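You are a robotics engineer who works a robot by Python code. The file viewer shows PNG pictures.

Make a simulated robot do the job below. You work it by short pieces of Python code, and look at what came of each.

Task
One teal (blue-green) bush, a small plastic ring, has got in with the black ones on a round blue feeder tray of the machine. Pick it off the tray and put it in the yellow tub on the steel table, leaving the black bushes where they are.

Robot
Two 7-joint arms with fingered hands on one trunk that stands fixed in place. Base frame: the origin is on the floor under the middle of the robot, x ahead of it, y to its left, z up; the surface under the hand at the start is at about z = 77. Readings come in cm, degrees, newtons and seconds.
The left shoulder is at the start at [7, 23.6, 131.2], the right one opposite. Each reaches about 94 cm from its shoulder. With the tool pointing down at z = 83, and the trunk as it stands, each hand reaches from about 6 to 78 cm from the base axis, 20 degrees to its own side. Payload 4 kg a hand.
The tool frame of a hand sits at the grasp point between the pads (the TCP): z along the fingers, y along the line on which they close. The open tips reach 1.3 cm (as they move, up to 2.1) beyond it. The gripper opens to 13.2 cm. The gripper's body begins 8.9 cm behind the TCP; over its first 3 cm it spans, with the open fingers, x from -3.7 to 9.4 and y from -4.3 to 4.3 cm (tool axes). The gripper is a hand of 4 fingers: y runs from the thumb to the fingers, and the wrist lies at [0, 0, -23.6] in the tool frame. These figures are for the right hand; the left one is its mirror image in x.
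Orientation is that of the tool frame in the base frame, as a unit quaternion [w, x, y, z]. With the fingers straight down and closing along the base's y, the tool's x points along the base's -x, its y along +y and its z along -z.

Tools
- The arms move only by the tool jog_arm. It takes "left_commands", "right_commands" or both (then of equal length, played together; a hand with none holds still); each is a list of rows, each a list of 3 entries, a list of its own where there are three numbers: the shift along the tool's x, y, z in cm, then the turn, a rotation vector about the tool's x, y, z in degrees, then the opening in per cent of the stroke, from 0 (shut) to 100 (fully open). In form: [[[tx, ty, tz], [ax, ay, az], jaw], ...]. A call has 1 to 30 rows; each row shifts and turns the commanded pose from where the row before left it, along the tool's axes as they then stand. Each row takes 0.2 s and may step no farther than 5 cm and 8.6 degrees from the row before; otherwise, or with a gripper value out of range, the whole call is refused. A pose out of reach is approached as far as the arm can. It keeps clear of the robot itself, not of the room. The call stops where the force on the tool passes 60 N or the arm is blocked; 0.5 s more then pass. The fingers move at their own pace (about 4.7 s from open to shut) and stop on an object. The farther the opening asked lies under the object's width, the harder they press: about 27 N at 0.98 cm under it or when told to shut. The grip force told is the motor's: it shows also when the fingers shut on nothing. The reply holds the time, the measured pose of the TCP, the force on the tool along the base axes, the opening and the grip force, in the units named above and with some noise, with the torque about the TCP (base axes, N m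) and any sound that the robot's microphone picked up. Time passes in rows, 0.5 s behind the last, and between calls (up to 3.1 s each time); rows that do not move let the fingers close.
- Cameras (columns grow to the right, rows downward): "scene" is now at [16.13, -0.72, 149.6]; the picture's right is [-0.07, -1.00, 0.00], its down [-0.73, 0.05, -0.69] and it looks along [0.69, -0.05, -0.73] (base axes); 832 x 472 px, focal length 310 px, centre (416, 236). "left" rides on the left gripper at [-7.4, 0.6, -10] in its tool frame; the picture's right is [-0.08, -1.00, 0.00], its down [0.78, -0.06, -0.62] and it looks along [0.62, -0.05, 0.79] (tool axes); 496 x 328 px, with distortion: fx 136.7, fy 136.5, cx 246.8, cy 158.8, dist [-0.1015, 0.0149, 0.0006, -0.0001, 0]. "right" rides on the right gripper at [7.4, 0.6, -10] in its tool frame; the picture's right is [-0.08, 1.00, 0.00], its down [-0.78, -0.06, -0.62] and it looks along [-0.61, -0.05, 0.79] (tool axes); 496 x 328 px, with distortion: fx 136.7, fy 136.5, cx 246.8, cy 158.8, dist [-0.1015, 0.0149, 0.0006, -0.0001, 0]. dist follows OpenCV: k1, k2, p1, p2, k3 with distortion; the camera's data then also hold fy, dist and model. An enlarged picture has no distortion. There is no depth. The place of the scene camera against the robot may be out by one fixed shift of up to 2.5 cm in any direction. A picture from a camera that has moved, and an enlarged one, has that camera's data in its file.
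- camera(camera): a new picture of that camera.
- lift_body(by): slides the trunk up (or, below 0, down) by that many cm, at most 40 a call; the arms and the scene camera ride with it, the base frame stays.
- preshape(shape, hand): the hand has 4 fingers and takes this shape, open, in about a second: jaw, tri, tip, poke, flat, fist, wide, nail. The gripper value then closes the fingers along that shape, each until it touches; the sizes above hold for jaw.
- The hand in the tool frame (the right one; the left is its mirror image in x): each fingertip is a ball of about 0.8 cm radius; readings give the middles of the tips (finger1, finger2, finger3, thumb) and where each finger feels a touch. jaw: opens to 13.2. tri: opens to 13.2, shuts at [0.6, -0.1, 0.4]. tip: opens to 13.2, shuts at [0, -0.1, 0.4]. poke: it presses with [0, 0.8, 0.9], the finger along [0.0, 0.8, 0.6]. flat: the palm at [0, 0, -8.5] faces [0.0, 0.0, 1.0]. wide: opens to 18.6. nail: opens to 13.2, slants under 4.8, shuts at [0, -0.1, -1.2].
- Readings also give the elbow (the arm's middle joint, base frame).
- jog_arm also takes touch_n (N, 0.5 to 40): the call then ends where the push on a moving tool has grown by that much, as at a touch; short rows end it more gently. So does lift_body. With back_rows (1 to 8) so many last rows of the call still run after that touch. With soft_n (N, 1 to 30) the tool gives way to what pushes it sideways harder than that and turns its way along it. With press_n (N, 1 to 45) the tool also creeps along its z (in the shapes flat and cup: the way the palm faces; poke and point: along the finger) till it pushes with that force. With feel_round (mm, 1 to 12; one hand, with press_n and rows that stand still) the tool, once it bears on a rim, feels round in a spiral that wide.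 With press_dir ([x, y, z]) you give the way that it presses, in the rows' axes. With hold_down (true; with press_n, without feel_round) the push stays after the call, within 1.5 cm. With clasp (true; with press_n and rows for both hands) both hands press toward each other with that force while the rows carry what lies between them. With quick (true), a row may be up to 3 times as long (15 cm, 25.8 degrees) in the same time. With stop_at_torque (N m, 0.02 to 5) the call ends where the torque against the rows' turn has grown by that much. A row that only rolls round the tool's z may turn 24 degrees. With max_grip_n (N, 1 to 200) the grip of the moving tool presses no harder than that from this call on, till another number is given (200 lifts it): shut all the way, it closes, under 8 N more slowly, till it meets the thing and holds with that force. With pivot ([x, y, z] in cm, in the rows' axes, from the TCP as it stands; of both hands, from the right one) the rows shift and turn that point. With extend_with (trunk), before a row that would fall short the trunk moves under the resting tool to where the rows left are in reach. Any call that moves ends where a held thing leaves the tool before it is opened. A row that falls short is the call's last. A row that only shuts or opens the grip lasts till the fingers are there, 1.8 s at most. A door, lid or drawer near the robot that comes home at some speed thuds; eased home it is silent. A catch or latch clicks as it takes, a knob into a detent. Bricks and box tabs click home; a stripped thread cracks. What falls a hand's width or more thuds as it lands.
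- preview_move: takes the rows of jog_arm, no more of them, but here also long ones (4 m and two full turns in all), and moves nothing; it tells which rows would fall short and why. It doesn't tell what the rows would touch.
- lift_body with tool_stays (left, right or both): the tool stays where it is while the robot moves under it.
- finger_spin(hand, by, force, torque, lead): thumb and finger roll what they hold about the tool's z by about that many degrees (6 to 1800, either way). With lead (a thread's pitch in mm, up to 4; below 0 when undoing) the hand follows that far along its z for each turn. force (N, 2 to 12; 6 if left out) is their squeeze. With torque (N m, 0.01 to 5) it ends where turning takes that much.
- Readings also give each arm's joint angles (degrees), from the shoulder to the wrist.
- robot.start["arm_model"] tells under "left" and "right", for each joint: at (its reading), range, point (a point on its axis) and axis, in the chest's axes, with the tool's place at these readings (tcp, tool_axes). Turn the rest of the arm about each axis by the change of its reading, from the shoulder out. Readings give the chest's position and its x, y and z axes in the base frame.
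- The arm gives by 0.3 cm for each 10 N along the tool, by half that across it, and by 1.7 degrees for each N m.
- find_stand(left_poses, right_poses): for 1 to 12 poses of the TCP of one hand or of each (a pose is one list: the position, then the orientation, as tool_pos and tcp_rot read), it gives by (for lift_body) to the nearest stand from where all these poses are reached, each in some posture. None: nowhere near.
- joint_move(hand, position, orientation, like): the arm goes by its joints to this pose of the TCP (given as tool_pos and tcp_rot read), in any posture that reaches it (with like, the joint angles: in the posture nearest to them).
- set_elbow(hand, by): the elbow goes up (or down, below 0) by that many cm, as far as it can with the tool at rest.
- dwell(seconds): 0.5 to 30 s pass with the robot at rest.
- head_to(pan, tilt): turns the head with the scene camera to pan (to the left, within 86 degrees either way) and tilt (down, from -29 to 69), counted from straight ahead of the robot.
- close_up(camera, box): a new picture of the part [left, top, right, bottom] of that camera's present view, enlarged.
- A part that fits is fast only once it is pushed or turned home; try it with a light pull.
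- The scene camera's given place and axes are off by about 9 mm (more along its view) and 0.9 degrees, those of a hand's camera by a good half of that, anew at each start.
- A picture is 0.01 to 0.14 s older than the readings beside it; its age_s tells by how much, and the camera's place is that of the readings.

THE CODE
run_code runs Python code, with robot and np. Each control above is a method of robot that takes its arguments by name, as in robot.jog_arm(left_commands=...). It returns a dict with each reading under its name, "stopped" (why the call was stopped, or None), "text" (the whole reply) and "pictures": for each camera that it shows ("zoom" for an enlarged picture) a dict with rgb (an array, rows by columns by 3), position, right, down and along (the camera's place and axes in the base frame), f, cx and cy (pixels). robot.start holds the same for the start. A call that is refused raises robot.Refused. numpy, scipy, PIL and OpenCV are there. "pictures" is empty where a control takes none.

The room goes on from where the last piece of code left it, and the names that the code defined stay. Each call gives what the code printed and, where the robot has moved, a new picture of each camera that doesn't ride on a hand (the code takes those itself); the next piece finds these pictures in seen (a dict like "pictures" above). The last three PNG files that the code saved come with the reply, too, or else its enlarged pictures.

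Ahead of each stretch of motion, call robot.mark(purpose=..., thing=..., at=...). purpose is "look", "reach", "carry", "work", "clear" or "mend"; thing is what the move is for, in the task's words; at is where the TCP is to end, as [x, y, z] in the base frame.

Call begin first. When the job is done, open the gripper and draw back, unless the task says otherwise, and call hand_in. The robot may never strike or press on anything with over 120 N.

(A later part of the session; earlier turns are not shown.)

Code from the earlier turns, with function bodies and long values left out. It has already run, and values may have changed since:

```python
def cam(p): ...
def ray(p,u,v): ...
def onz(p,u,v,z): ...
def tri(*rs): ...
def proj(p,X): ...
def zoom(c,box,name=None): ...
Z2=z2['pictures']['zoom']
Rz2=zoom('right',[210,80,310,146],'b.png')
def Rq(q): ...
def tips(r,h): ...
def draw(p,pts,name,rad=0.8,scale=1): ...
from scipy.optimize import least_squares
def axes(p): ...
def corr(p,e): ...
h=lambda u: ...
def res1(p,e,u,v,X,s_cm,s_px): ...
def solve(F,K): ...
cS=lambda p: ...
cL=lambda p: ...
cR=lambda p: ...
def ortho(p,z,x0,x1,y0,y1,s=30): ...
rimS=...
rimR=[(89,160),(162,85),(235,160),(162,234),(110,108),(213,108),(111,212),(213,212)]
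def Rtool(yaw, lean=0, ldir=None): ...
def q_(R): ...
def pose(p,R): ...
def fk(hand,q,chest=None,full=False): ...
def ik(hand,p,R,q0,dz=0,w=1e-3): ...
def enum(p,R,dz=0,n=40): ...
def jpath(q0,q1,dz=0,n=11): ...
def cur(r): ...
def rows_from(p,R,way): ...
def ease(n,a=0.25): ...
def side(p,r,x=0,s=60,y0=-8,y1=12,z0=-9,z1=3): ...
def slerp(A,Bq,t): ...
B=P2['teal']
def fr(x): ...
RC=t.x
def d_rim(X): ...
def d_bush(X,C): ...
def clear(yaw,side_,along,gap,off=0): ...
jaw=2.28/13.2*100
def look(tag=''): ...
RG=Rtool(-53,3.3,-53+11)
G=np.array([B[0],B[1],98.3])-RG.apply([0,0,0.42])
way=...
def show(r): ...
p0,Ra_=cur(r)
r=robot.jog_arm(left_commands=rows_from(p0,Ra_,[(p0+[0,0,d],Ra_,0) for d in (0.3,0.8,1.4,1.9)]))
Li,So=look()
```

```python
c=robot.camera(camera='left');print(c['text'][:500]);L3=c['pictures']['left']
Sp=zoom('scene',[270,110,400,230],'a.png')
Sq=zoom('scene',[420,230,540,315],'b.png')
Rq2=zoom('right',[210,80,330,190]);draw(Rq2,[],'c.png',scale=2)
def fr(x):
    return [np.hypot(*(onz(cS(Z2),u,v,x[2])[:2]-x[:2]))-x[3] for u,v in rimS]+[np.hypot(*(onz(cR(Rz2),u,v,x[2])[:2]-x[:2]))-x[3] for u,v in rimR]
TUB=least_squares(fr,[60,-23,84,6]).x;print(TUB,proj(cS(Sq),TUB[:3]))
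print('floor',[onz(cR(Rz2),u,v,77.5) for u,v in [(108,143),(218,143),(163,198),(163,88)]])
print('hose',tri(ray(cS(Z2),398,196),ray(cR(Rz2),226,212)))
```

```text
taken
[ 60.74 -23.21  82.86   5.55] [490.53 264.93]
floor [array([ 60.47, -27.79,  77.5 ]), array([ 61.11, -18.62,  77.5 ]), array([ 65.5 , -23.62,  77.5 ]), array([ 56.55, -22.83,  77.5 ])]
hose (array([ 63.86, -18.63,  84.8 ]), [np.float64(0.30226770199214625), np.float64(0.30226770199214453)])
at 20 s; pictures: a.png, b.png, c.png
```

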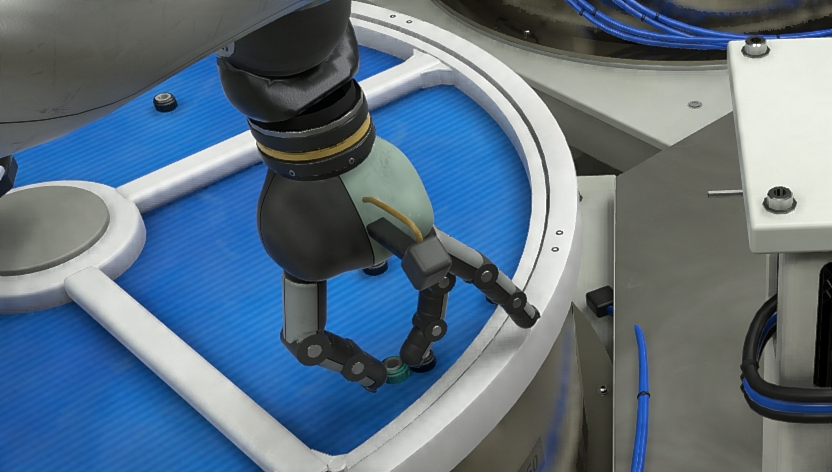

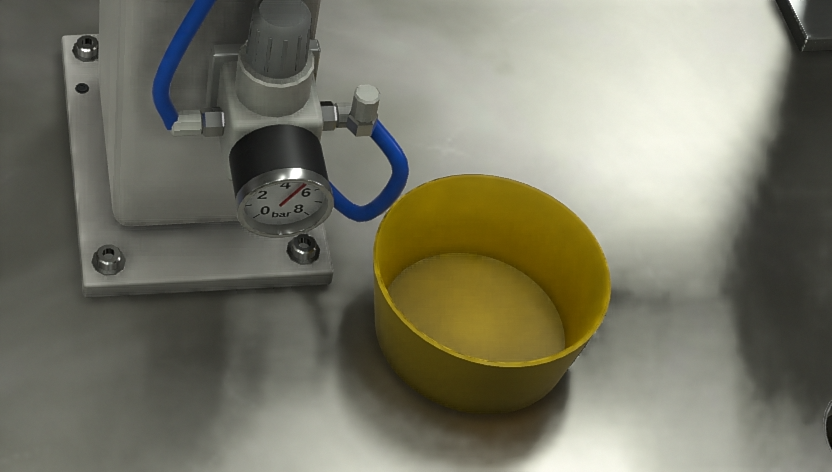

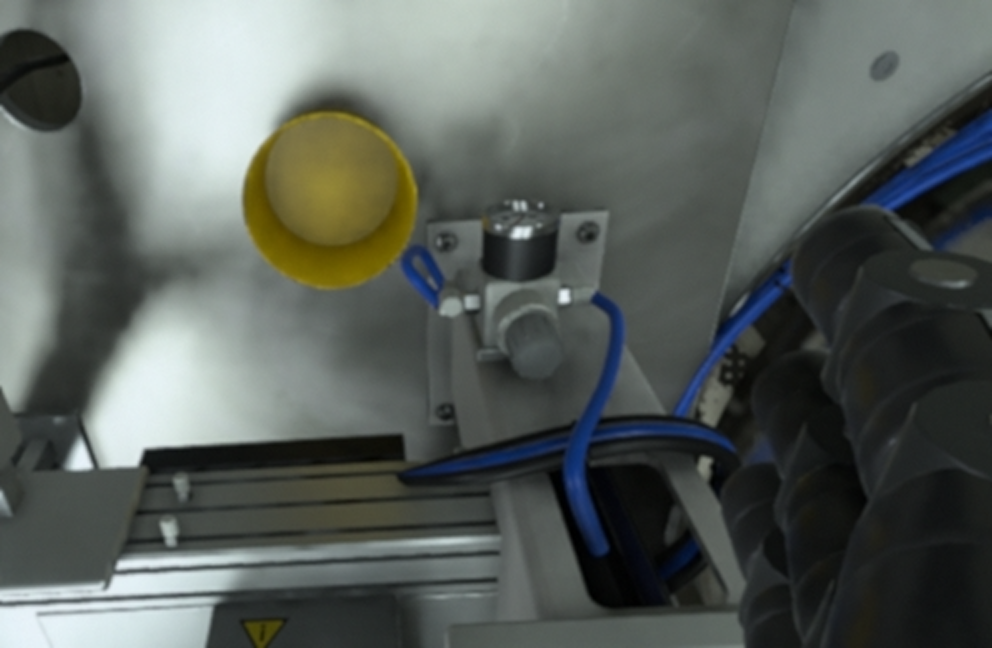

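```python
def chain(pts,rads,n=6):
    return np.vstack([np.linspace([*pts[i],rads[i]],[*pts[i+1],rads[i+1]],n) for i in range(len(pts)-1)])
def handmodel(op=0.5,sp=((8.4,0),(10.3,-1.2))):
    M=[chain([(0,1.28+op,.45),(0,2.9+op,-.95),(0,4.2+op*.6,-4.1),(0,2.6,-8.9)],[.9,1.05,1.2,1.2]),
       chain([(0,-1.6-op,.35),(0,-2.6-op,-1.4),(0,-4.6-op*.6,-4.2),(0,-2.6,-8.9)],[1.05,1.25,1.4,1.3]),np.array([[0,-.1,1.1,1.0]])]
    for x in (-2.3,2.3):
        for y,z in sp: M.append(chain([(x,y,z),(x,y-.9,z-1.9),(x,y*.75-.3,z*.6-4.9),(x,2.6,-8.9)],[.9,1.05,1.2,1.2]))
    M.append(np.array([[x,y,z,2.6] for x in (-1.8,1.8) for y in (-2.2,2.2) for z in (-11,-13.5)]))
    M.append(chain([(0,0,-15),(0,0,-23.6)],[4,4]));M.append(chain([(-4,.6,-12),(-7.8,.6,-11)],[1.5,2.2]));M.append(np.array([[4.5,0,-12,2.]]))
    return np.vstack(M)
OB=np.vstack([chain([(60.5,-12.4,90.5),(64.5,-12.4,90.5),(64.5,-12.5,96)],[2.6,2.8,2]),chain([(63.2,-16.4,92.9),(63.3,-17,90),(63.8,-18.8,86),(63.9,-17.5,83.5)],[1,1,.8,.8]),chain([(63,-8,91),(64,-7,97),(66,-12,106)],[1,1,1.5])])
def box_d(X,lo,hi):
    d=np.maximum(np.array(lo)-X,X-np.array(hi));return np.linalg.norm(np.maximum(d,0),axis=1)+np.minimum(d.max(1),0)
def clr(p,R,M):
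    X=p+R.apply(M[:,:3]);rr=M[:,3];rho=np.hypot(X[:,0]-TUB[0],X[:,1]-TUB[1])
    a=np.array([4.7,77.4]);b=np.array([5.48,82.86]);Q=np.c_[rho,X[:,2]];t=np.clip((Q-a)@(b-a)/((b-a)@(b-a)),0,1)
    dt=(np.linalg.norm(Q-a-t[:,None]*(b-a),axis=1)-rr-.1).min()
    do=(np.linalg.norm(X[:,None]-OB[None,:,:3],axis=2)-rr[:,None]-OB[None,:,3]).min()
    dc=min((box_d(X,[65,-19,96],[83,-2,115])-rr).min(),(box_d(X,[66,-16,77],[83,-5,115])-rr).min(),(box_d(X,[50,-46,77],[80,-38,103])-rr).min())
    rho2=np.hypot(X[:,0]-RC[0],X[:,1]-RC[1])-39.5;dz=X[:,2]-99.5
    dr=min((np.where((rho2>0)&(dz>0),np.hypot(rho2,dz),np.maximum(rho2,dz))-rr).min(),(np.linalg.norm(X-[63.7,19.6,101],axis=1)-rr-.8).min())
    return np.array([dt,do,dc,(X[:,2]-rr).min()-77.5,dr])
M=handmodel();res=[]
for yaw in (-53,-70,-85,-100,-115):
  for lean,ld in ((30,-38),(35,-30),(35,-40)):
    R=Rtool(yaw,lean,ld);best=None
    for z in np.arange(79.5,85,.5):
        c=[(clr(np.array([x,y,z]),R,M),x,y) for x in np.arange(58,64,.5) for y in np.arange(-26.5,-21,.5)]
        k=max(c,key=lambda a:min(a[0][0],a[0][1]-.3))
        if min(k[0][0],k[0][1]-.3)>0.6 and k[0][3]>.3: best=(z,k);break
    if best: 
        q,e,_=ik('left',np.array([k[1],k[2],z]),R,np.array([78,-20,-135,50,-25,-9,100.]))
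        print(yaw,lean,ld,z,k[1],k[2],k[0],q.round(),round(e,2))
```

```text
-53 30 -38 83.5 61.5 -25.5 [ 0.75  1.24  3.    3.63 29.82] [  71.  -23. -106.   36.  -42.  -15.   93.] 0.0
-53 35 -30 83.5 62.5 -25.0 [ 0.68  1.3   3.4   3.55 29.71] [  74.  -23. -117.   42.  -38.  -18.  103.] 0.0
-53 35 -40 84.0 61.5 -26.0 [ 0.87  1.49  3.04  3.99 29.84] [  78.  -22. -124.   47.  -32.  -10.  113.] 0.0
-70 30 -38 83.5 61.5 -25.0 [ 0.98  1.56  2.39  3.76 29.9 ] [  74.  -23. -114.   39.  -41.  -10.   85.] 0.0
-70 35 -30 83.5 62.0 -25.0 [ 0.84  2.21  2.56  3.74 30.55] [  75.  -23. -119.   44.  -38.  -17.   89.] 0.0
-70 35 -40 83.5 61.5 -25.5 [ 0.71  1.53  2.48  3.62 29.92] [  80.  -23. -130.   48.  -29.   -8.  101.] 0.0
-85 30 -38 83.0 60.5 -25.0 [ 0.73  2.44  2.45  3.43 30.34] [  76.  -23. -119.   43.  -39.   -9.   76.] 0.0
-85 35 -30 83.0 61.0 -25.0 [ 0.7   2.69  2.35  3.47 31.  ] [  75.  -23. -121.   46.  -37.  -18.   77.] 0.0
-85 35 -40 83.5 62.0 -25.0 [ 0.9   1.29  2.39  3.81 29.2 ] [  81.  -23. -132.   49.  -28.   -6.   88.] 0.0
-100 30 -38 83.0 61.0 -24.5 [ 0.91  1.14  2.99  3.52 29.82] [  77.  -23. -122.   43.  -38.   -7.   63.] 0.0
-100 35 -30 83.0 61.0 -24.0 [ 0.86  1.4   3.42  3.58 29.72] [  79.  -23. -127.   50.  -35.  -15.   70.] 0.0
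-100 35 -40 83.0 61.0 -24.5 [ 0.72  1.25  3.33  3.56 29.38] [  83.  -23. -135.   53.  -26.   -7.   77.] 0.0
-115 30 -38 83.0 60.0 -23.5 [ 0.85  1.06  4.04  3.54 29.27] [  83.  -23. -131.   52.  -33.   -5.   60.] 0.0
-115 35 -30 82.5 60.5 -23.5 [ 0.64  0.97  3.93  3.09 29.29] [  80.  -23. -130.   53.  -34.  -15.   58.] 0.0
-115 35 -40 83.0 60.0 -23.5 [ 0.8   1.17  4.3   3.58 29.14] [  86.  -23. -140.   58.  -24.   -8.   69.] 0.0
at 20 s; pictures: none, as the robot has not moved
```

```python
def tubd(p,R,M):
    X=p+R.apply(M[:,:3]);rho=np.hypot(X[:,0]-TUB[0],X[:,1]-TUB[1])
    a=np.array([4.7,77.4]);b=np.array([5.48,82.86]);Q=np.c_[rho,X[:,2]];t=np.clip((Q-a)@(b-a)/((b-a)@(b-a)),0,1)
    return np.linalg.norm(Q-a-t[:,None]*(b-a),axis=1)-M[:,3]-.1
M=handmodel(0.4)
for yaw,lean,ld in ((-60,33,-35),(-90,33,-35),(-110,33,-35),(-125,33,-35),(-135,33,-35)):
    R=Rtool(yaw,lean,ld)
    for z in (80.5,81.5,82.5):
        c=[(clr(np.array([x,y,z]),R,M),x,y) for x in np.arange(58,64,.3) for y in np.arange(-26.5,-21,.3)]
        k=max(c,key=lambda a:min(a[0][0],a[0][1]-.3));p=np.array([k[1],k[2],z]);d=tubd(p,R,M);i=np.argsort(d)[:5]
        print(yaw,p,k[0],M[i,:3].round(1).tolist())
```

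```text
-60 [ 62.5 -24.7  80.5] [-0.31  0.07  3.48  0.67 29.16] [[0.0, -4.8, -4.2], [0.0, -4.8, -4.2], [0.0, 3.3, -1.0], [0.0, 3.3, -1.0], [0.0, -4.4, -5.1]]
-60 [ 62.2 -25.   81.5] [-0.07  0.58  3.18  1.67 29.56] [[0.0, -4.8, -4.2], [0.0, -4.8, -4.2], [0.0, 2.7, -0.4], [0.0, 3.0, -0.7], [0.0, -4.4, -5.1]]
-60 [ 61.9 -25.3  82.5] [ 0.22  1.12  2.88  2.67 29.96] [[0.0, -4.8, -4.2], [0.0, -4.8, -4.2], [0.0, 2.0, 0.2], [0.0, 2.3, -0.1], [0.0, 1.7, 0.4]]
-90 [ 61.3 -25.   80.5] [-0.37  2.01  2.55  1.03 30.27] [[0.0, 3.3, -1.0], [0.0, 3.3, -1.0], [0.0, 3.5, -1.6], [0.0, -4.8, -4.2], [0.0, -4.8, -4.2]]
-90 [ 61.3 -25.   81.5] [-0.17  2.08  2.55  2.03 30.27] [[0.0, 3.3, -1.0], [0.0, 3.3, -1.0], [0.0, -4.8, -4.2], [0.0, -4.8, -4.2], [0.0, 3.0, -0.7]]
-90 [ 62.2 -24.7  82.5] [ 0.47  1.03  2.67  3.03 29.58] [[0.0, -4.8, -4.2], [0.0, -4.8, -4.2], [0.0, 2.7, -0.4], [0.0, -4.5, -3.6], [0.0, 3.0, -0.7]]
-110 [ 61.6 -24.7  80.5] [-0.26  0.5   2.76  1.06 29.83] [[0.0, -4.8, -4.2], [0.0, -4.8, -4.2], [0.0, 3.8, -2.2], [0.0, 4.0, -2.8], [0.0, 3.5, -1.6]]
-110 [ 61.3 -24.4  81.5] [ 0.19  0.49  3.06  2.06 29.68] [[0.0, 3.5, -1.6], [0.0, -4.8, -4.2], [0.0, -4.8, -4.2], [0.0, 3.3, -1.0], [0.0, 3.3, -1.0]]
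-110 [ 60.4 -23.8  82.5] [ 0.68  1.22  3.66  3.06 29.53] [[0.0, -4.1, -3.1], [0.0, 3.3, -1.0], [0.0, 3.3, -1.0], [0.0, -4.5, -3.6], [0.0, -3.7, -2.5]]
-125 [ 58.  -26.5  80.5] [-0.27  3.59  1.43  0.85 33.01] [[0.0, -0.1, 1.1], [0.0, 1.7, 0.4], [0.0, 2.0, 0.2], [0.0, 2.3, -0.1], [0.0, 2.7, -0.4]]
-125 [ 60.4 -23.2  81.5] [ 0.14  0.36  3.68  1.85 29.  ] [[0.0, 4.0, -2.8], [0.0, 3.8, -2.2], [0.0, -4.1, -3.1], [0.0, -3.7, -2.5], [0.0, -4.5, -3.6]]
-125 [ 59.8 -22.6  82.5] [ 0.52  0.92  4.06  2.85 28.71] [[0.0, 3.5, -1.6], [0.0, -3.4, -2.0], [0.0, 3.8, -2.2], [0.0, -3.7, -2.5], [0.0, 3.3, -1.0]]
-135 [ 58.  -26.5  80.5] [-0.27  3.25  2.11  0.07 33.2 ] [[0.0, -0.1, 1.1], [0.0, 1.7, 0.4], [0.0, 2.0, 0.2], [0.0, 2.3, -0.1], [0.0, 2.7, -0.4]]
-135 [ 60.1 -22.   81.5] [-0.22  0.19  3.22  1.07 28.23] [[0.0, 4.0, -2.8], [0.0, -3.7, -2.5], [0.0, -3.4, -2.0], [0.0, 4.2, -3.5], [0.0, 3.8, -2.2]]
-135 [ 59.8 -21.7  82.5] [ 0.28  0.5   3.44  2.07 28.09] [[0.0, 3.8, -2.2], [0.0, 3.5, -1.6], [0.0, -3.0, -1.4], [0.0, -3.0, -1.4], [0.0, -3.4, -2.0]]
at 20 s; pictures: none, as the robot has not moved
```

```python
from scipy.interpolate import CubicSpline
RT=Rtool(-85,34,-33);T=np.array([61.3,-24.7,82.7])
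p0,Ra_=cur(r)
W=np.array([p0,p0+[-0.8,-0.4,2.2],[67,13,105.5],[57,1,103.5],[53,-12,96.5],[55.5,-21.5,90.5],[60,-24.5,87.3],T+[-0.3,0,3.0]])
sL=np.r_[0,np.cumsum(np.linalg.norm(np.diff(W,axis=0),axis=1))];sp=CubicSpline(sL/sL[-1],W,bc_type='natural')
sm=lambda x:(lambda t:t*t*(3-2*t))(np.clip(x,0,1))
ts=ease(30,0.3)
way=[(sp(t),slerp(Ra_,RT,sm((t-0.04)/0.72)),0) for t in ts]
M=handmodel(0,sp=((8.4,0),(4,.5)));q=np.array(r['left_joint angles'])
RH=np.vstack([np.c_[tips(r,'right'),[1,1,1,1]],[[52,-14,125,3.5],[52,-28,125,1.5],[52,-21,132,5],[44,-20.3,131,2.5]]])
for p,R,_ in way:
    q,e,_=ik('left',p,R,q);pts=fk('left',q,None,True)[2];A=chain([pts[3],pts[4],pts[5],pts[6],p-R.apply([0,0,11])],[6,5,4.5,4,5],8)
    print(p,clr(p,R,M).round(1),'RH',(np.linalg.norm(A[:,None,:3]-RH[None,:,:3],axis=2)-A[:,None,3]-RH[None,:,3]).min().round(1),q.round(),round(e,2),pts[4].round())
rows=rows_from(p0,Ra_,way);print(max(np.linalg.norm(a[0]) for a in rows),max(np.linalg.norm(a[1]) for a in rows))
print(robot.preview_move(left_commands=rows_from(p0,Ra_,way[1:]+[(T,RT,0)]))['text'])
```

```text
[ 73.38  17.88 101.18] [35.4 19.6 10.9 21.6 -0.4] RH 23.7 [  99.    0. -139.   30.  -66.   47.   74.] 0.0 [ 69.  14. 130.]
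[ 73.25  17.82 101.66] [35.5 19.6 10.8 22.1  0.1] RH 23.8 [ 100.    1. -138.   31.  -66.   46.   74.] 0.0 [ 69.  14. 131.]
[ 72.99  17.7  102.42] [35.7 19.5 10.7 22.8  0.8] RH 24.1 [ 101.    1. -136.   32.  -67.   45.   74.] 0.0 [ 68.  14. 132.]
[ 72.54  17.45 103.37] [35.9 19.3 10.5 23.8  1.8] RH 24.4 [ 102.    3. -134.   35.  -69.   43.   74.] 0.0 [ 68.  14. 133.]
[ 71.74  16.89 104.27] [35.8 18.7  9.9 24.7  2.7] RH 24.6 [ 104.    5. -130.   41.  -70.   39.   76.] 0.0 [ 67.  14. 134.]
[ 70.49  15.94 104.97] [35.1 17.5  8.9 25.4  3.4] RH 24.3 [ 107.    8. -126.   49.  -70.   34.   79.] 0.0 [ 66.  14. 135.]
[ 68.77  14.54 105.37] [33.8 15.6  7.5 25.8  3.8] RH 23.2 [ 108.   12. -123.   58.  -70.   29.   83.] 0.0 [ 64.  13. 136.]
[ 66.72  12.75 105.51] [32.2 13.3  5.6 25.9  4. ] RH 21.7 [ 110.   15. -119.   68.  -69.   24.   88.] 0.0 [ 61.  13. 136.]
[ 64.55  10.7  105.51] [30.4 10.9  3.5 25.9  5.3] RH 19.9 [ 110.   17. -117.   77.  -67.   19.   93.] 0.0 [ 59.  11. 136.]
[ 62.47   8.54 105.36] [28.7  8.7  1.3 25.8  7.3] RH 17.5 [ 111.   19. -115.   85.  -66.   15.   97.] 0.0 [ 56.  10. 136.]
[ 60.62   6.36 105.04] [27.2  7.1  1.1 25.5  9.4] RH 15.1 [ 111.   20. -113.   92.  -64.   10.  100.] 0.0 [ 53.   9. 135.]
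[ 58.96   4.15 104.54] [25.7  6.2 -0.1 25.  11.6] RH 13.1 [ 110.   20. -113.   97.  -62.    5.  103.] 0.0 [ 51.   8. 135.]
[ 57.51   1.89 103.83] [24.2  4.9  1.8 24.3 13.7] RH 11.3 [ 110.   19. -112.  102.  -60.   -0.  104.] 0.0 [ 48.   7. 134.]
[ 56.25  -0.42 102.91] [22.7  4.1  3.6 23.4 15.5] RH 9.9 [ 109.   17. -112.  105.  -58.   -6.  105.] 0.0 [ 47.   5. 132.]
[ 55.18  -2.8  101.8 ] [21.1  4.5  5.2 22.3 17.3] RH 8.9 [ 107.   15. -113.  107.  -56.  -11.  105.] 0.0 [ 45.   4. 131.]
[ 54.31  -5.24 100.52] [19.4  5.7  6.5 21.  19.1] RH 8.2 [ 106.   12. -113.  107.  -54.  -16.  105.] 0.0 [ 44.   2. 129.]
[53.64 -7.73 99.1 ] [17.3  6.7  7.6 19.6 21.1] RH 7.4 [ 104.    9. -114.  107.  -52.  -20.  104.] 0.0 [ 43.   0. 127.]
[ 53.18 -10.25  97.58] [15.3  5.8  8.4 18.1 23.1] RH 6.7 [ 102.    5. -115.  105.  -51.  -23.  103.] 0.0 [ 42.  -2. 125.]
[ 52.95 -12.81  95.99] [13.   4.8  8.8 16.5 25.2] RH 5.9 [ 100.    1. -116.  101.  -49.  -26.  102.] 0.0 [ 42.  -4. 123.]
[ 52.99 -15.36  94.39] [10.6  4.5  8.8 14.9 27.1] RH 4.6 [  97.   -3. -117.   97.  -48.  -26.  101.] 0.0 [ 42.  -6. 122.]
[ 53.45 -17.82  92.82] [ 8.4  4.5  8.8 13.4 28.6] RH 3.1 [  95.   -7. -117.   91.  -47.  -26.  100.] 0.0 [ 42.  -8. 120.]
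[ 54.38 -19.99  91.45] [ 6.6  4.4  8.8 12.  29.8] RH 1.7 [  93.  -11. -118.   84.  -45.  -24.   98.] 0.0 [ 43. -11. 119.]
[ 55.7  -21.71  90.37] [ 5.5  3.9  7.1 10.9 30.5] RH 0.7 [  91.  -14. -119.   77.  -44.  -22.   95.] 0.0 [ 44. -12. 117.]
[ 57.21 -23.    89.49] [ 4.9  3.3  5.8 10.  30.8] RH 0.1 [  89.  -16. -120.   71.  -42.  -20.   93.] 0.0 [ 45. -13. 116.]
[ 58.56 -23.86  88.65] [ 4.8  3.   5.   9.2 30.8] RH 0.1 [  88.  -18. -121.   65.  -41.  -17.   90.] 0.0 [ 46. -14. 115.]
[ 59.58 -24.35  87.78] [ 3.9  3.   4.5  8.3 30.7] RH 0.1 [  86.  -20. -122.   60.  -40.  -15.   88.] 0.0 [ 47. -14. 115.]
[ 60.26 -24.57  86.94] [ 3.1  3.   4.3  7.5 30.6] RH 0.4 [  85.  -21. -123.   57.  -39.  -14.   87.] 0.0 [ 47. -15. 114.]
[ 60.68 -24.65  86.27] [ 2.4  2.6  4.1  6.8 30.5] RH 0.7 [  83.  -22. -124.   55.  -38.  -13.   86.] 0.0 [ 48. -15. 113.]
[ 60.92 -24.69  85.84] [ 2.   2.4  3.9  6.4 30.4] RH 1.0 [  83.  -22. -124.   53.  -37.  -13.   86.] 0.0 [ 48. -15. 112.]
[ 61.  -24.7  85.7] [ 1.8  2.3  3.8  6.3 30.3] RH 1.1 [  82.  -22. -125.   53.  -37.  -13.   85.] 0.0 [ 48. -15. 112.]
3.0174595237890083 4.35490087787912
every row is in reach
left fingertips at the last pose, as now bent (base frame): [[59.4, -33.0, 84.4], [61.7, -26.2, 82.6], [63.5, -32.6, 86.6], [61.6, -23.4, 81.8]]
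at 20 s; pictures: scene
```

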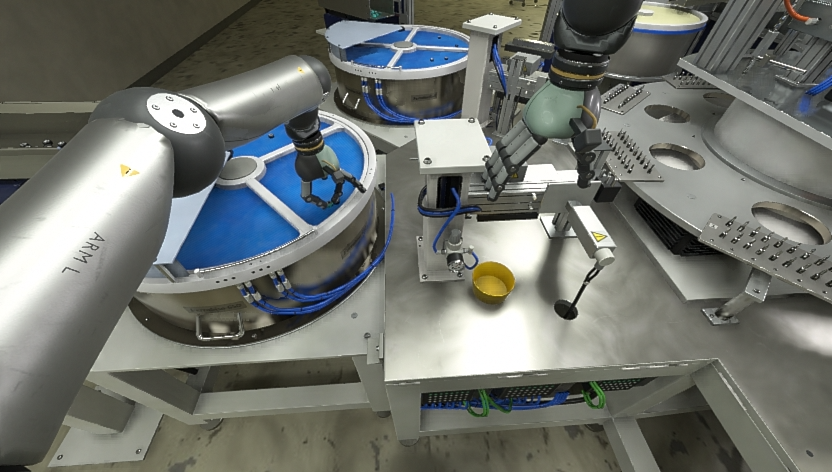

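```python
W=np.array([p0,p0+[-0.8,-0.2,2.3],[65.5,14.5,105.8],[54,5,103.5],[50.5,-10,96.5],[54.5,-21.5,90.5],[60,-24.6,87.3],T+[-0.3,0,3.0]])
sL=np.r_[0,np.cumsum(np.linalg.norm(np.diff(W,axis=0),axis=1))];sp=CubicSpline(sL/sL[-1],W,bc_type='natural')
way=[(sp(t),slerp(Ra_,RT,sm((t-0.04)/0.72)),0) for t in ts]
pr=np.array(r['right_tool_pos']);Rr_=Rq(r['right_tcp_rot']);dR=np.array([0,-12,3.])
tr_=np.r_[ease(18),np.ones(12)];wayR=[(pr+dR*t,Rr_,100) for t in tr_]
q=np.array(r['left_joint angles']);C=[]
for (p,R,_),t in zip(way,tr_):
    q,e,_=ik('left',p,R,q);pts=fk('left',q,None,True)[2];A=chain([pts[3],pts[4],pts[5],pts[6],p-R.apply([0,0,11])],[6,5,4.5,4,5],8)
    C.append(np.r_[clr(p,R,M),(np.linalg.norm(A[:,None,:3]-RH[None,:,:3]-dR*t,axis=2)-A[:,None,3]-RH[None,:,3]).min()])
print(np.array(C).round(1).T)
rows=rows_from(p0,Ra_,way);rowsR=rows_from(pr,Rr_,wayR);print(max(np.linalg.norm(a[0]) for a in rows))
print(robot.preview_move(left_commands=rows,right_commands=rowsR)['text'])
```

```text
[[35.4 35.6 35.9 36.2 36.1 35.6 34.6 33.2 31.6 30.1 28.6 27.  25.5 23.8
  22.  20.2 18.3 16.1 13.5 11.   8.6  6.6  5.4  4.9  4.8  4.1  3.2  2.4
   2.   1.8]
 [19.6 19.6 19.6 19.5 19.  17.9 16.3 14.4 12.5 11.1 10.3  9.6  8.5  8.
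   8.1  8.9  8.8  7.7  6.6  6.1  5.8  5.5  4.7  3.8  3.3  3.2  3.1  2.6
   2.4  2.3]
 [10.9 10.9 10.8 10.7 10.3  9.6  8.6  7.2  5.5  4.6  4.1  4.1  5.6  7.4
   8.8  9.9 10.7 11.1 11.2 10.8 10.3  8.8  7.   5.7  4.9  4.4  4.2  4.1
   3.9  3.8]
 [21.6 22.1 22.9 24.  24.9 25.7 26.1 26.2 26.1 25.8 25.3 24.6 23.7 22.7
  21.5 20.2 18.8 17.4 15.9 14.4 13.  11.8 10.9 10.1  9.3  8.5  7.6  6.9
   6.4  6.3]
 [-0.4  0.1  0.9  2.   2.9  3.7  4.1  4.1  5.4  7.4  9.6 11.9 14.2 16.2
  18.  20.  22.  24.1 26.2 28.  29.5 30.5 31.1 31.2 31.1 30.9 30.7 30.5
  30.4 30.3]
 [23.8 24.2 25.  26.1 27.2 27.6 27.6 27.3 26.8 25.9 25.1 24.4 24.  23.6
  23.  22.1 21.1 19.4 17.6 15.8 13.6 11.6 10.   8.9  8.4  8.4  8.7  9.2
   9.5  9.6]]
3.2819944989559495
every row is in reach
left fingertips at the last pose, as now bent (base frame): [[59.1, -33.0, 87.3], [61.3, -26.2, 85.6], [63.1, -32.6, 89.6], [61.2, -23.4, 84.8]]
right fingertips at the last pose, as now bent (base frame): [[49.5, -25.4, 123.5], [51.8, -25.4, 123.5], [54.1, -25.4, 123.5], [51.8, -40.3, 123.6]]
at 20 s; pictures: scene
```

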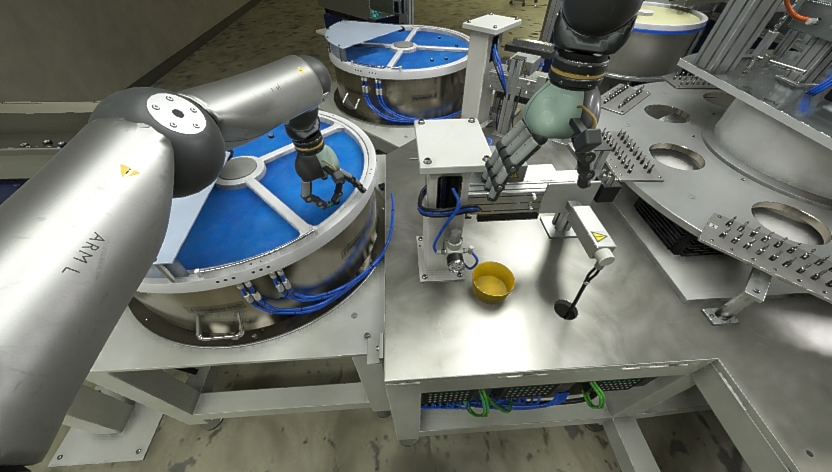

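```python
robot.mark(purpose='carry',thing='teal bush',at=[float(a) for a in T])
r=robot.jog_arm(left_commands=rows,right_commands=rowsR);show(r);print(r['chest position'])
Lj=zoom('left',[130,70,370,230]);draw(cL(Lj),[TUB[:3]+TUB[3]*np.array([np.cos(a),np.sin(a),0]) for a in np.radians(np.arange(0,360,15))],'a.png',rad=.05,scale=2)
Sr=zoom('scene',[410,200,570,320],'b.png')
```

```text
t: 26.9
left_tool_pos: [61.03, -24.75, 85.57]
left_tcp_rot: [0.17, 0.956, 0.043, 0.236]
left_wrist_force: [0.0, 1.0, 0.8]
left_wrist_torque: [0.05, 0.01, -0.05]
left_width: 0.96
left_grip_force: 5.2
left_shape: tip
left_fingertips: [[-2.28, 8.21, 0.25], [0.06, 1.48, 0.64], [2.29, 8.59, 0.04], [0.02, -1.43, 0.25]]
left_touch: [-, [0.05, 0.82, 0.75], -, [0.05, -0.78, 0.7]]
left_joint angles: [76.8, -17.9, -111.6, 52.9, -41.3, -21.0, 73.3]
left_elbow: [38.06, 10.09, 122.8]
left joints allow a turn about the tool's z of: [260.0, -170.0]
[0.47, -0.27, 131.07]
at 27 s; pictures: scene, a.png, b.png
```

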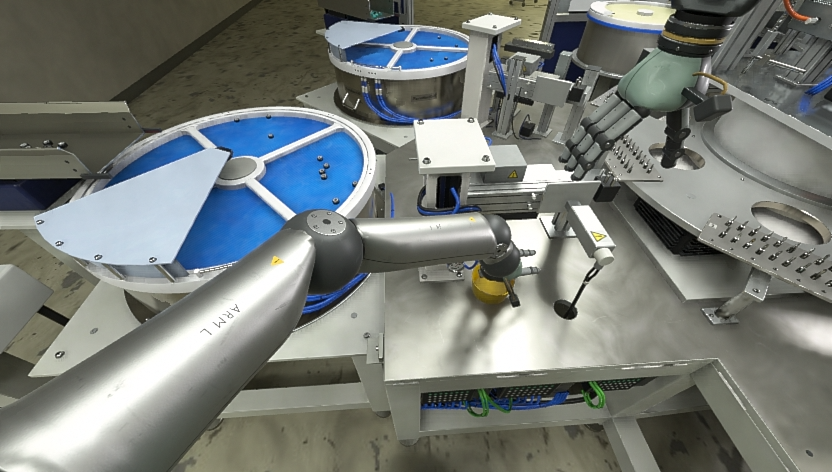

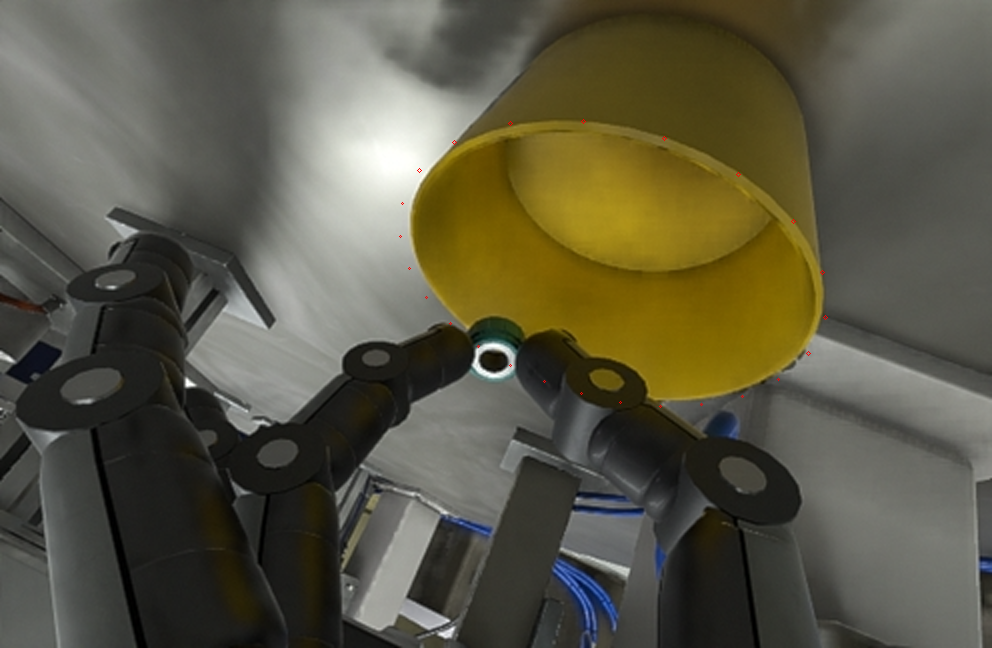

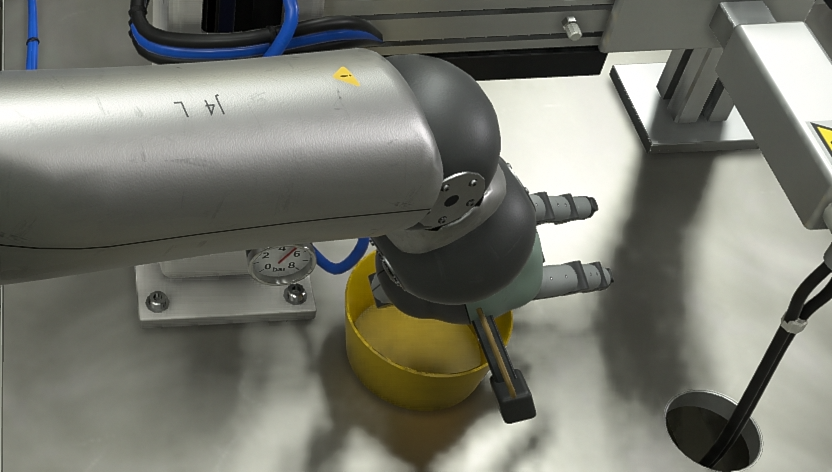

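```python
rimL=[(411,220),(422,178),(455,146),(510,125),(570,120),(664,139),(738,174),(793,222),(817,268),(823,305),(808,350),(765,381),(700,399),(420,272),(440,306)]
def fr(x):
    return [np.hypot(*(onz(cS(Z2),u,v,x[2])[:2]-x[:2]))-x[3] for u,v in rimS]+[np.hypot(*(onz(cR(Rz2),u,v,x[2])[:2]-x[:2]))-x[3] for u,v in rimR]+[np.hypot(*(onz(cL(Lj),h(u),h(v),x[2])[:2]-x[:2]))-x[3] for u,v in rimL]
t=least_squares(fr,TUB);print(t.x,t.fun);TUB=t.x
def tubd(p,R,M):
    X=p+R.apply(M[:,:3]);rho=np.hypot(X[:,0]-TUB[0],X[:,1]-TUB[1])
    a=np.array([4.7,77.4]);b=np.array([TUB[3]-.1,TUB[2]]);Q=np.c_[rho,X[:,2]];t=np.clip((Q-a)@(b-a)/((b-a)@(b-a)),0,1)
    return np.linalg.norm(Q-a-t[:,None]*(b-a),axis=1)-M[:,3]-.1
M=handmodel(0.55);p0,Ra_=cur(r)
for z in (82,82.4,82.8,83.2):
    c=[(min(tubd(np.array([x,y,z]),Ra_,M).min(),clr(np.array([x,y,z]),Ra_,M)[1]-.5),x,y) for x in np.arange(59,63,.2) for y in np.arange(-26,-22,.2)];print(z,np.array(max(c)))
```

```text
[ 60.86 -23.2   82.65   5.54] [-0.13 -0.03 -0.03 -0.01  0.03  0.03  0.17  0.15  0.11  0.03 -0.14 -0.19
  0.02  0.15  0.13  0.17 -0.02  0.11  0.09  0.05 -0.22 -0.1  -0.06 -0.03
 -0.01 -0.04 -0.02 -0.   -0.02  0.01  0.07  0.   -0.04 -0.18 -0.04]
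82 [  0.15  61.8  -25.  ]
82.4 [  0.41  61.6  -25.  ]
82.8 [  0.71  62.   -24.8 ]
83.2 [  1.01  61.6  -24.8 ]
at 27 s; pictures: none, as the robot has not moved
```

```python
T=np.array([61.7,-24.8,82.6])
robot.mark(purpose='carry',thing='teal bush',at=[float(a) for a in T])
r=robot.jog_arm(left_commands=rows_from(p0,Ra_,[(p0+(T-p0)*[min(1,1.5*t),min(1,1.5*t),t],Ra_,0) for t in ease(6)]),touch_n=3);show(r)
if np.linalg.norm(cur(r)[0]-T)<1.0:
    robot.mark(purpose='clear',thing='teal bush',at=[float(a) for a in T])
    r=robot.jog_arm(left_commands=[[[0,0,0],[0,0,0],17.5]]);show(r)
Lk=zoom('left',[130,70,370,230]);draw(Lk,[],'a.png',scale=2)
Sr=zoom('scene',[450,240,550,315],'b.png')
Rk=robot.camera(camera='right')['pictures']['right'];u=proj(cR(Rk),TUB[:3]);Rk=zoom('right',[int(u[0])-40,int(u[1])-28,int(u[0])+40,int(u[1])+28],'c.png')
```

```text
t: 28.7
left_tool_pos: [61.85, -24.79, 82.57]
left_tcp_rot: [0.17, 0.956, 0.043, 0.236]
left_wrist_force: [0.8, 1.2, -0.1]
left_wrist_torque: [0.0, 0.02, 0.0]
left_width: 0.96
left_grip_force: 4.7
left_shape: tip
left_fingertips: [[-2.28, 8.21, 0.25], [0.06, 1.48, 0.64], [2.29, 8.59, 0.04], [0.02, -1.43, 0.25]]
left_touch: [-, [0.0, 0.88, 0.82], -, [-0.03, -0.83, 0.75]]
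left_joint angles: [72.9, -20.2, -113.7, 45.5, -37.8, -18.9, 69.6]
left_elbow: [36.66, 8.61, 120.58]
left joints allow a turn about the tool's z of: [250.0, -150.0]
t: 30.4
left_tool_pos: [61.85, -24.79, 82.6]
left_tcp_rot: [0.169, 0.956, 0.044, 0.236]
left_wrist_force: [0.6, -0.4, 0.1]
left_mean force: [0.12, 0.02, 0.17]
left_wrist_torque: [0.0, 0.02, 0.0]
left_width: 2.21
left_grip_force: 0.0
left_shape: tip
left_fingertips: [[-2.29, 9.83, -0.76], [0.0, 2.0, 0.48], [2.29, 10.13, -0.98], [-0.03, -2.13, 0.37]]
left_joint angles: [73.0, -20.1, -113.7, 45.6, -37.8, -18.9, 69.6]
left_elbow: [36.66, 8.61, 120.58]
left joints allow a turn about the tool's z of: [250.0, -150.0]
at 30 s; pictures: scene, a.png, b.png, c.png
```

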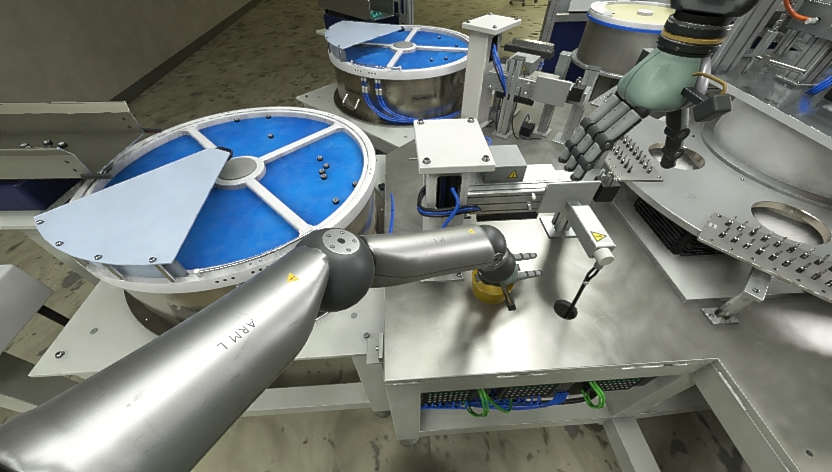

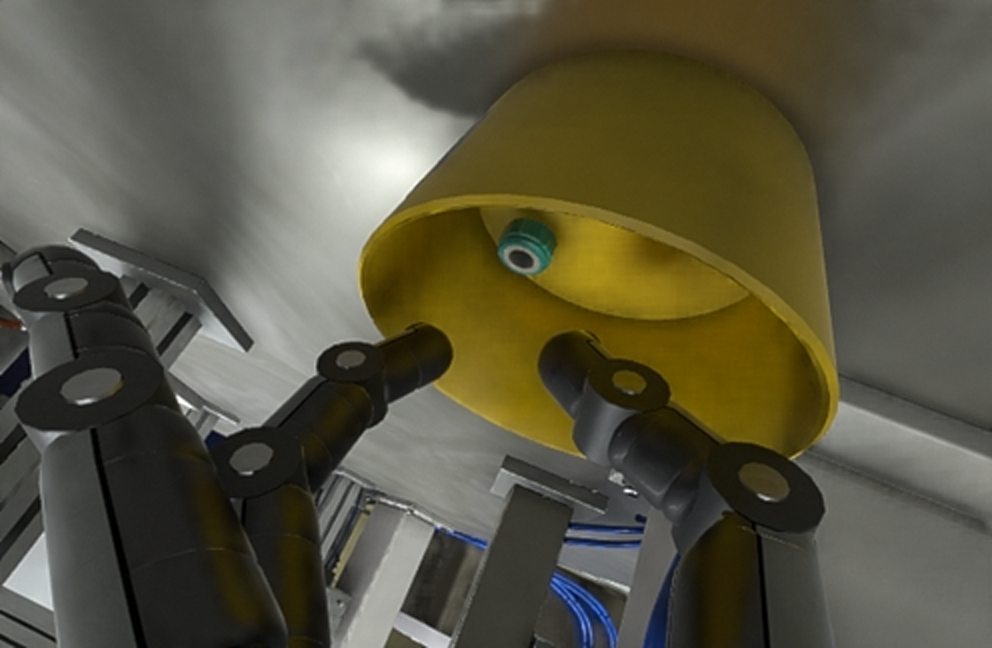

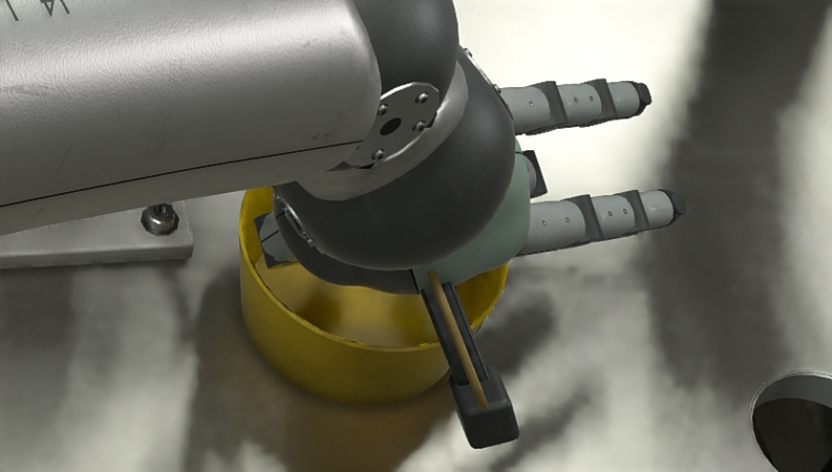

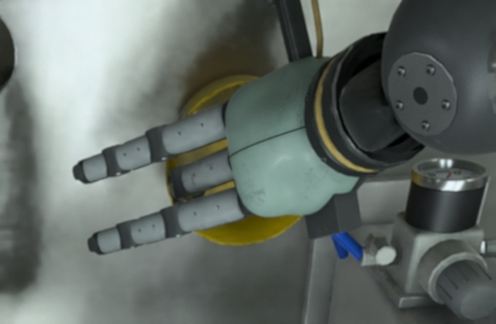

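```python
p0,Ra_=cur(r)
W=np.array([p0,p0+[-0.8,0,3.2],[57.5,-23.8,89.7],[51,-18,94],[46,-10,98]])
sL=np.r_[0,np.cumsum(np.linalg.norm(np.diff(W,axis=0),axis=1))];sp=CubicSpline(sL/sL[-1],W,bc_type='natural')
way=[(sp(t),Ra_,17.5 if t<0.18 else 100) for t in ease(22,0.22)]
Cc=np.array([clr(p,R,handmodel(0.55 if j<50 else 6)) for p,R,j in way]);print(Cc.round(1).T[:3])
rows=rows_from(p0,Ra_,way);pv=robot.preview_move(left_commands=rows)['text'];print(pv)
if pv.startswith('every row') and Cc.min()>0.2:
    robot.mark(purpose='clear',thing='yellow tub',at=[46,-10,98])
    r=robot.jog_arm(left_commands=rows);show(r)
    Se1=zoom('scene',[270,135,390,245],'a.png')
    Rk=zoom('right',[int(u[0])-40,int(u[1])-28,int(u[0])+40,int(u[1])+28],'b.png')
    zoom('scene',[400,220,560,330],'c.png')
```

```text
[[ 0.5  0.9  1.4  2.3  3.6  1.1  2.3  3.7  5.1  6.5  7.7  8.7  9.8 11.
  12.3 13.6 15.  16.3 17.4 18.1 18.6 18.7]
 [ 1.8  1.8  1.8  2.   2.6  0.7  1.1  1.5  2.   2.8  3.5  4.3  5.3  6.5
   7.8  8.7  9.4 10.3 11.  11.5 11.9 12. ]
 [ 2.6  2.6  2.6  2.6  2.7  2.9  3.3  3.9  4.6  5.5  6.5  7.7  8.9 10.3
  11.7 13.2 14.2 14.8 15.3 15.7 16.  16. ]]
every row is in reach
left fingertips at the last pose, as now bent (base frame): [[43.5, -19.4, 101.0], [46.1, -12.1, 98.2], [47.4, -18.8, 103.3], [46.0, -8.2, 96.9]]
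t: 35.1
left_tool_pos: [45.8, -10.06, 97.83]
left_tcp_rot: [0.17, 0.956, 0.043, 0.237]
left_wrist_force: [-0.6, 0.5, 0.3]
left_wrist_torque: [-0.02, 0.0, 0.01]
left_width: 13.03
left_grip_force: 0.0
left_shape: tip
left_fingertips: [[-2.25, 10.04, -1.02], [0.01, 7.38, 0.49], [2.32, 10.27, -1.18], [-0.05, -7.67, 0.29]]
left_joint angles: [89.6, 8.1, -100.7, 117.3, -70.5, -38.1, 110.1]
left_elbow: [41.6, 25.69, 130.31]
left joints allow a turn about the tool's z of: [290.0, -60.0]
at 35 s; pictures: scene, a.png, b.png, c.png
```

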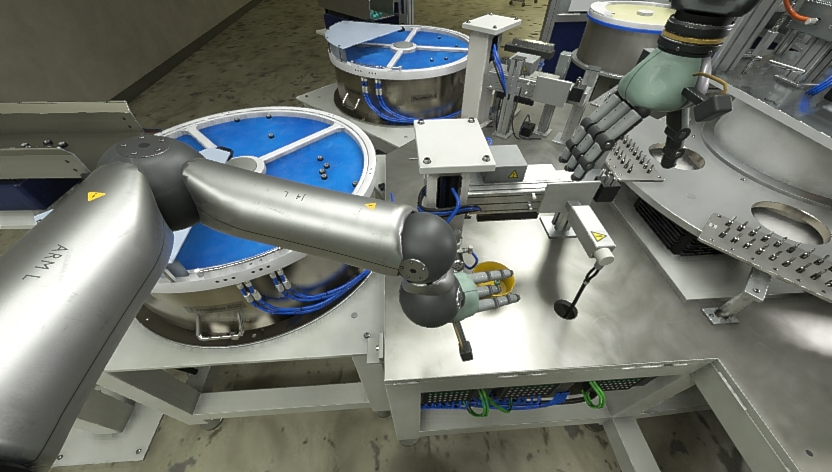

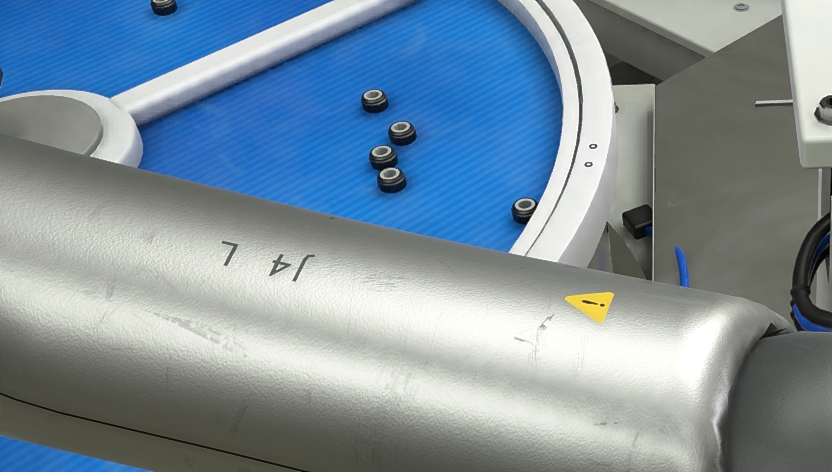

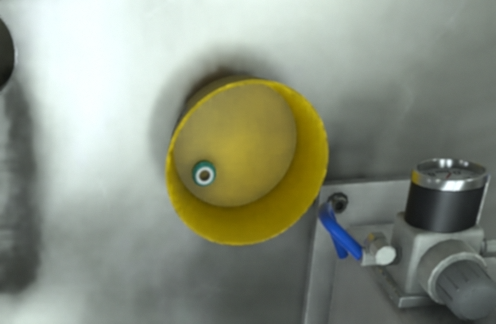

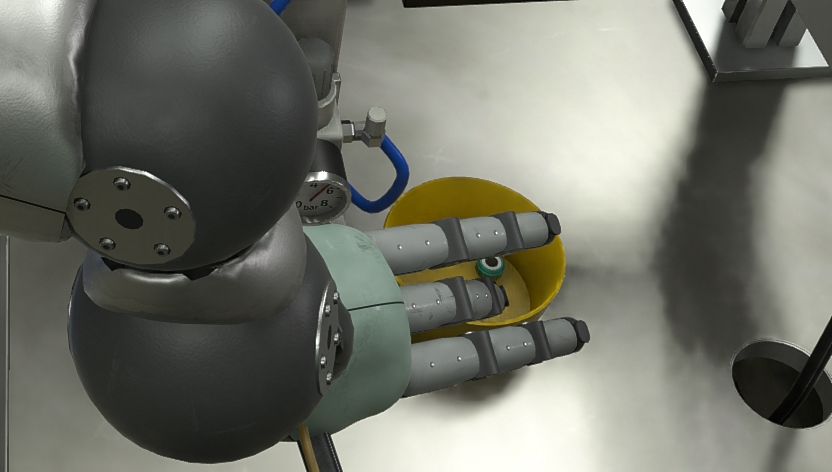

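Request:
hand_in()

```text
Handed in.
```

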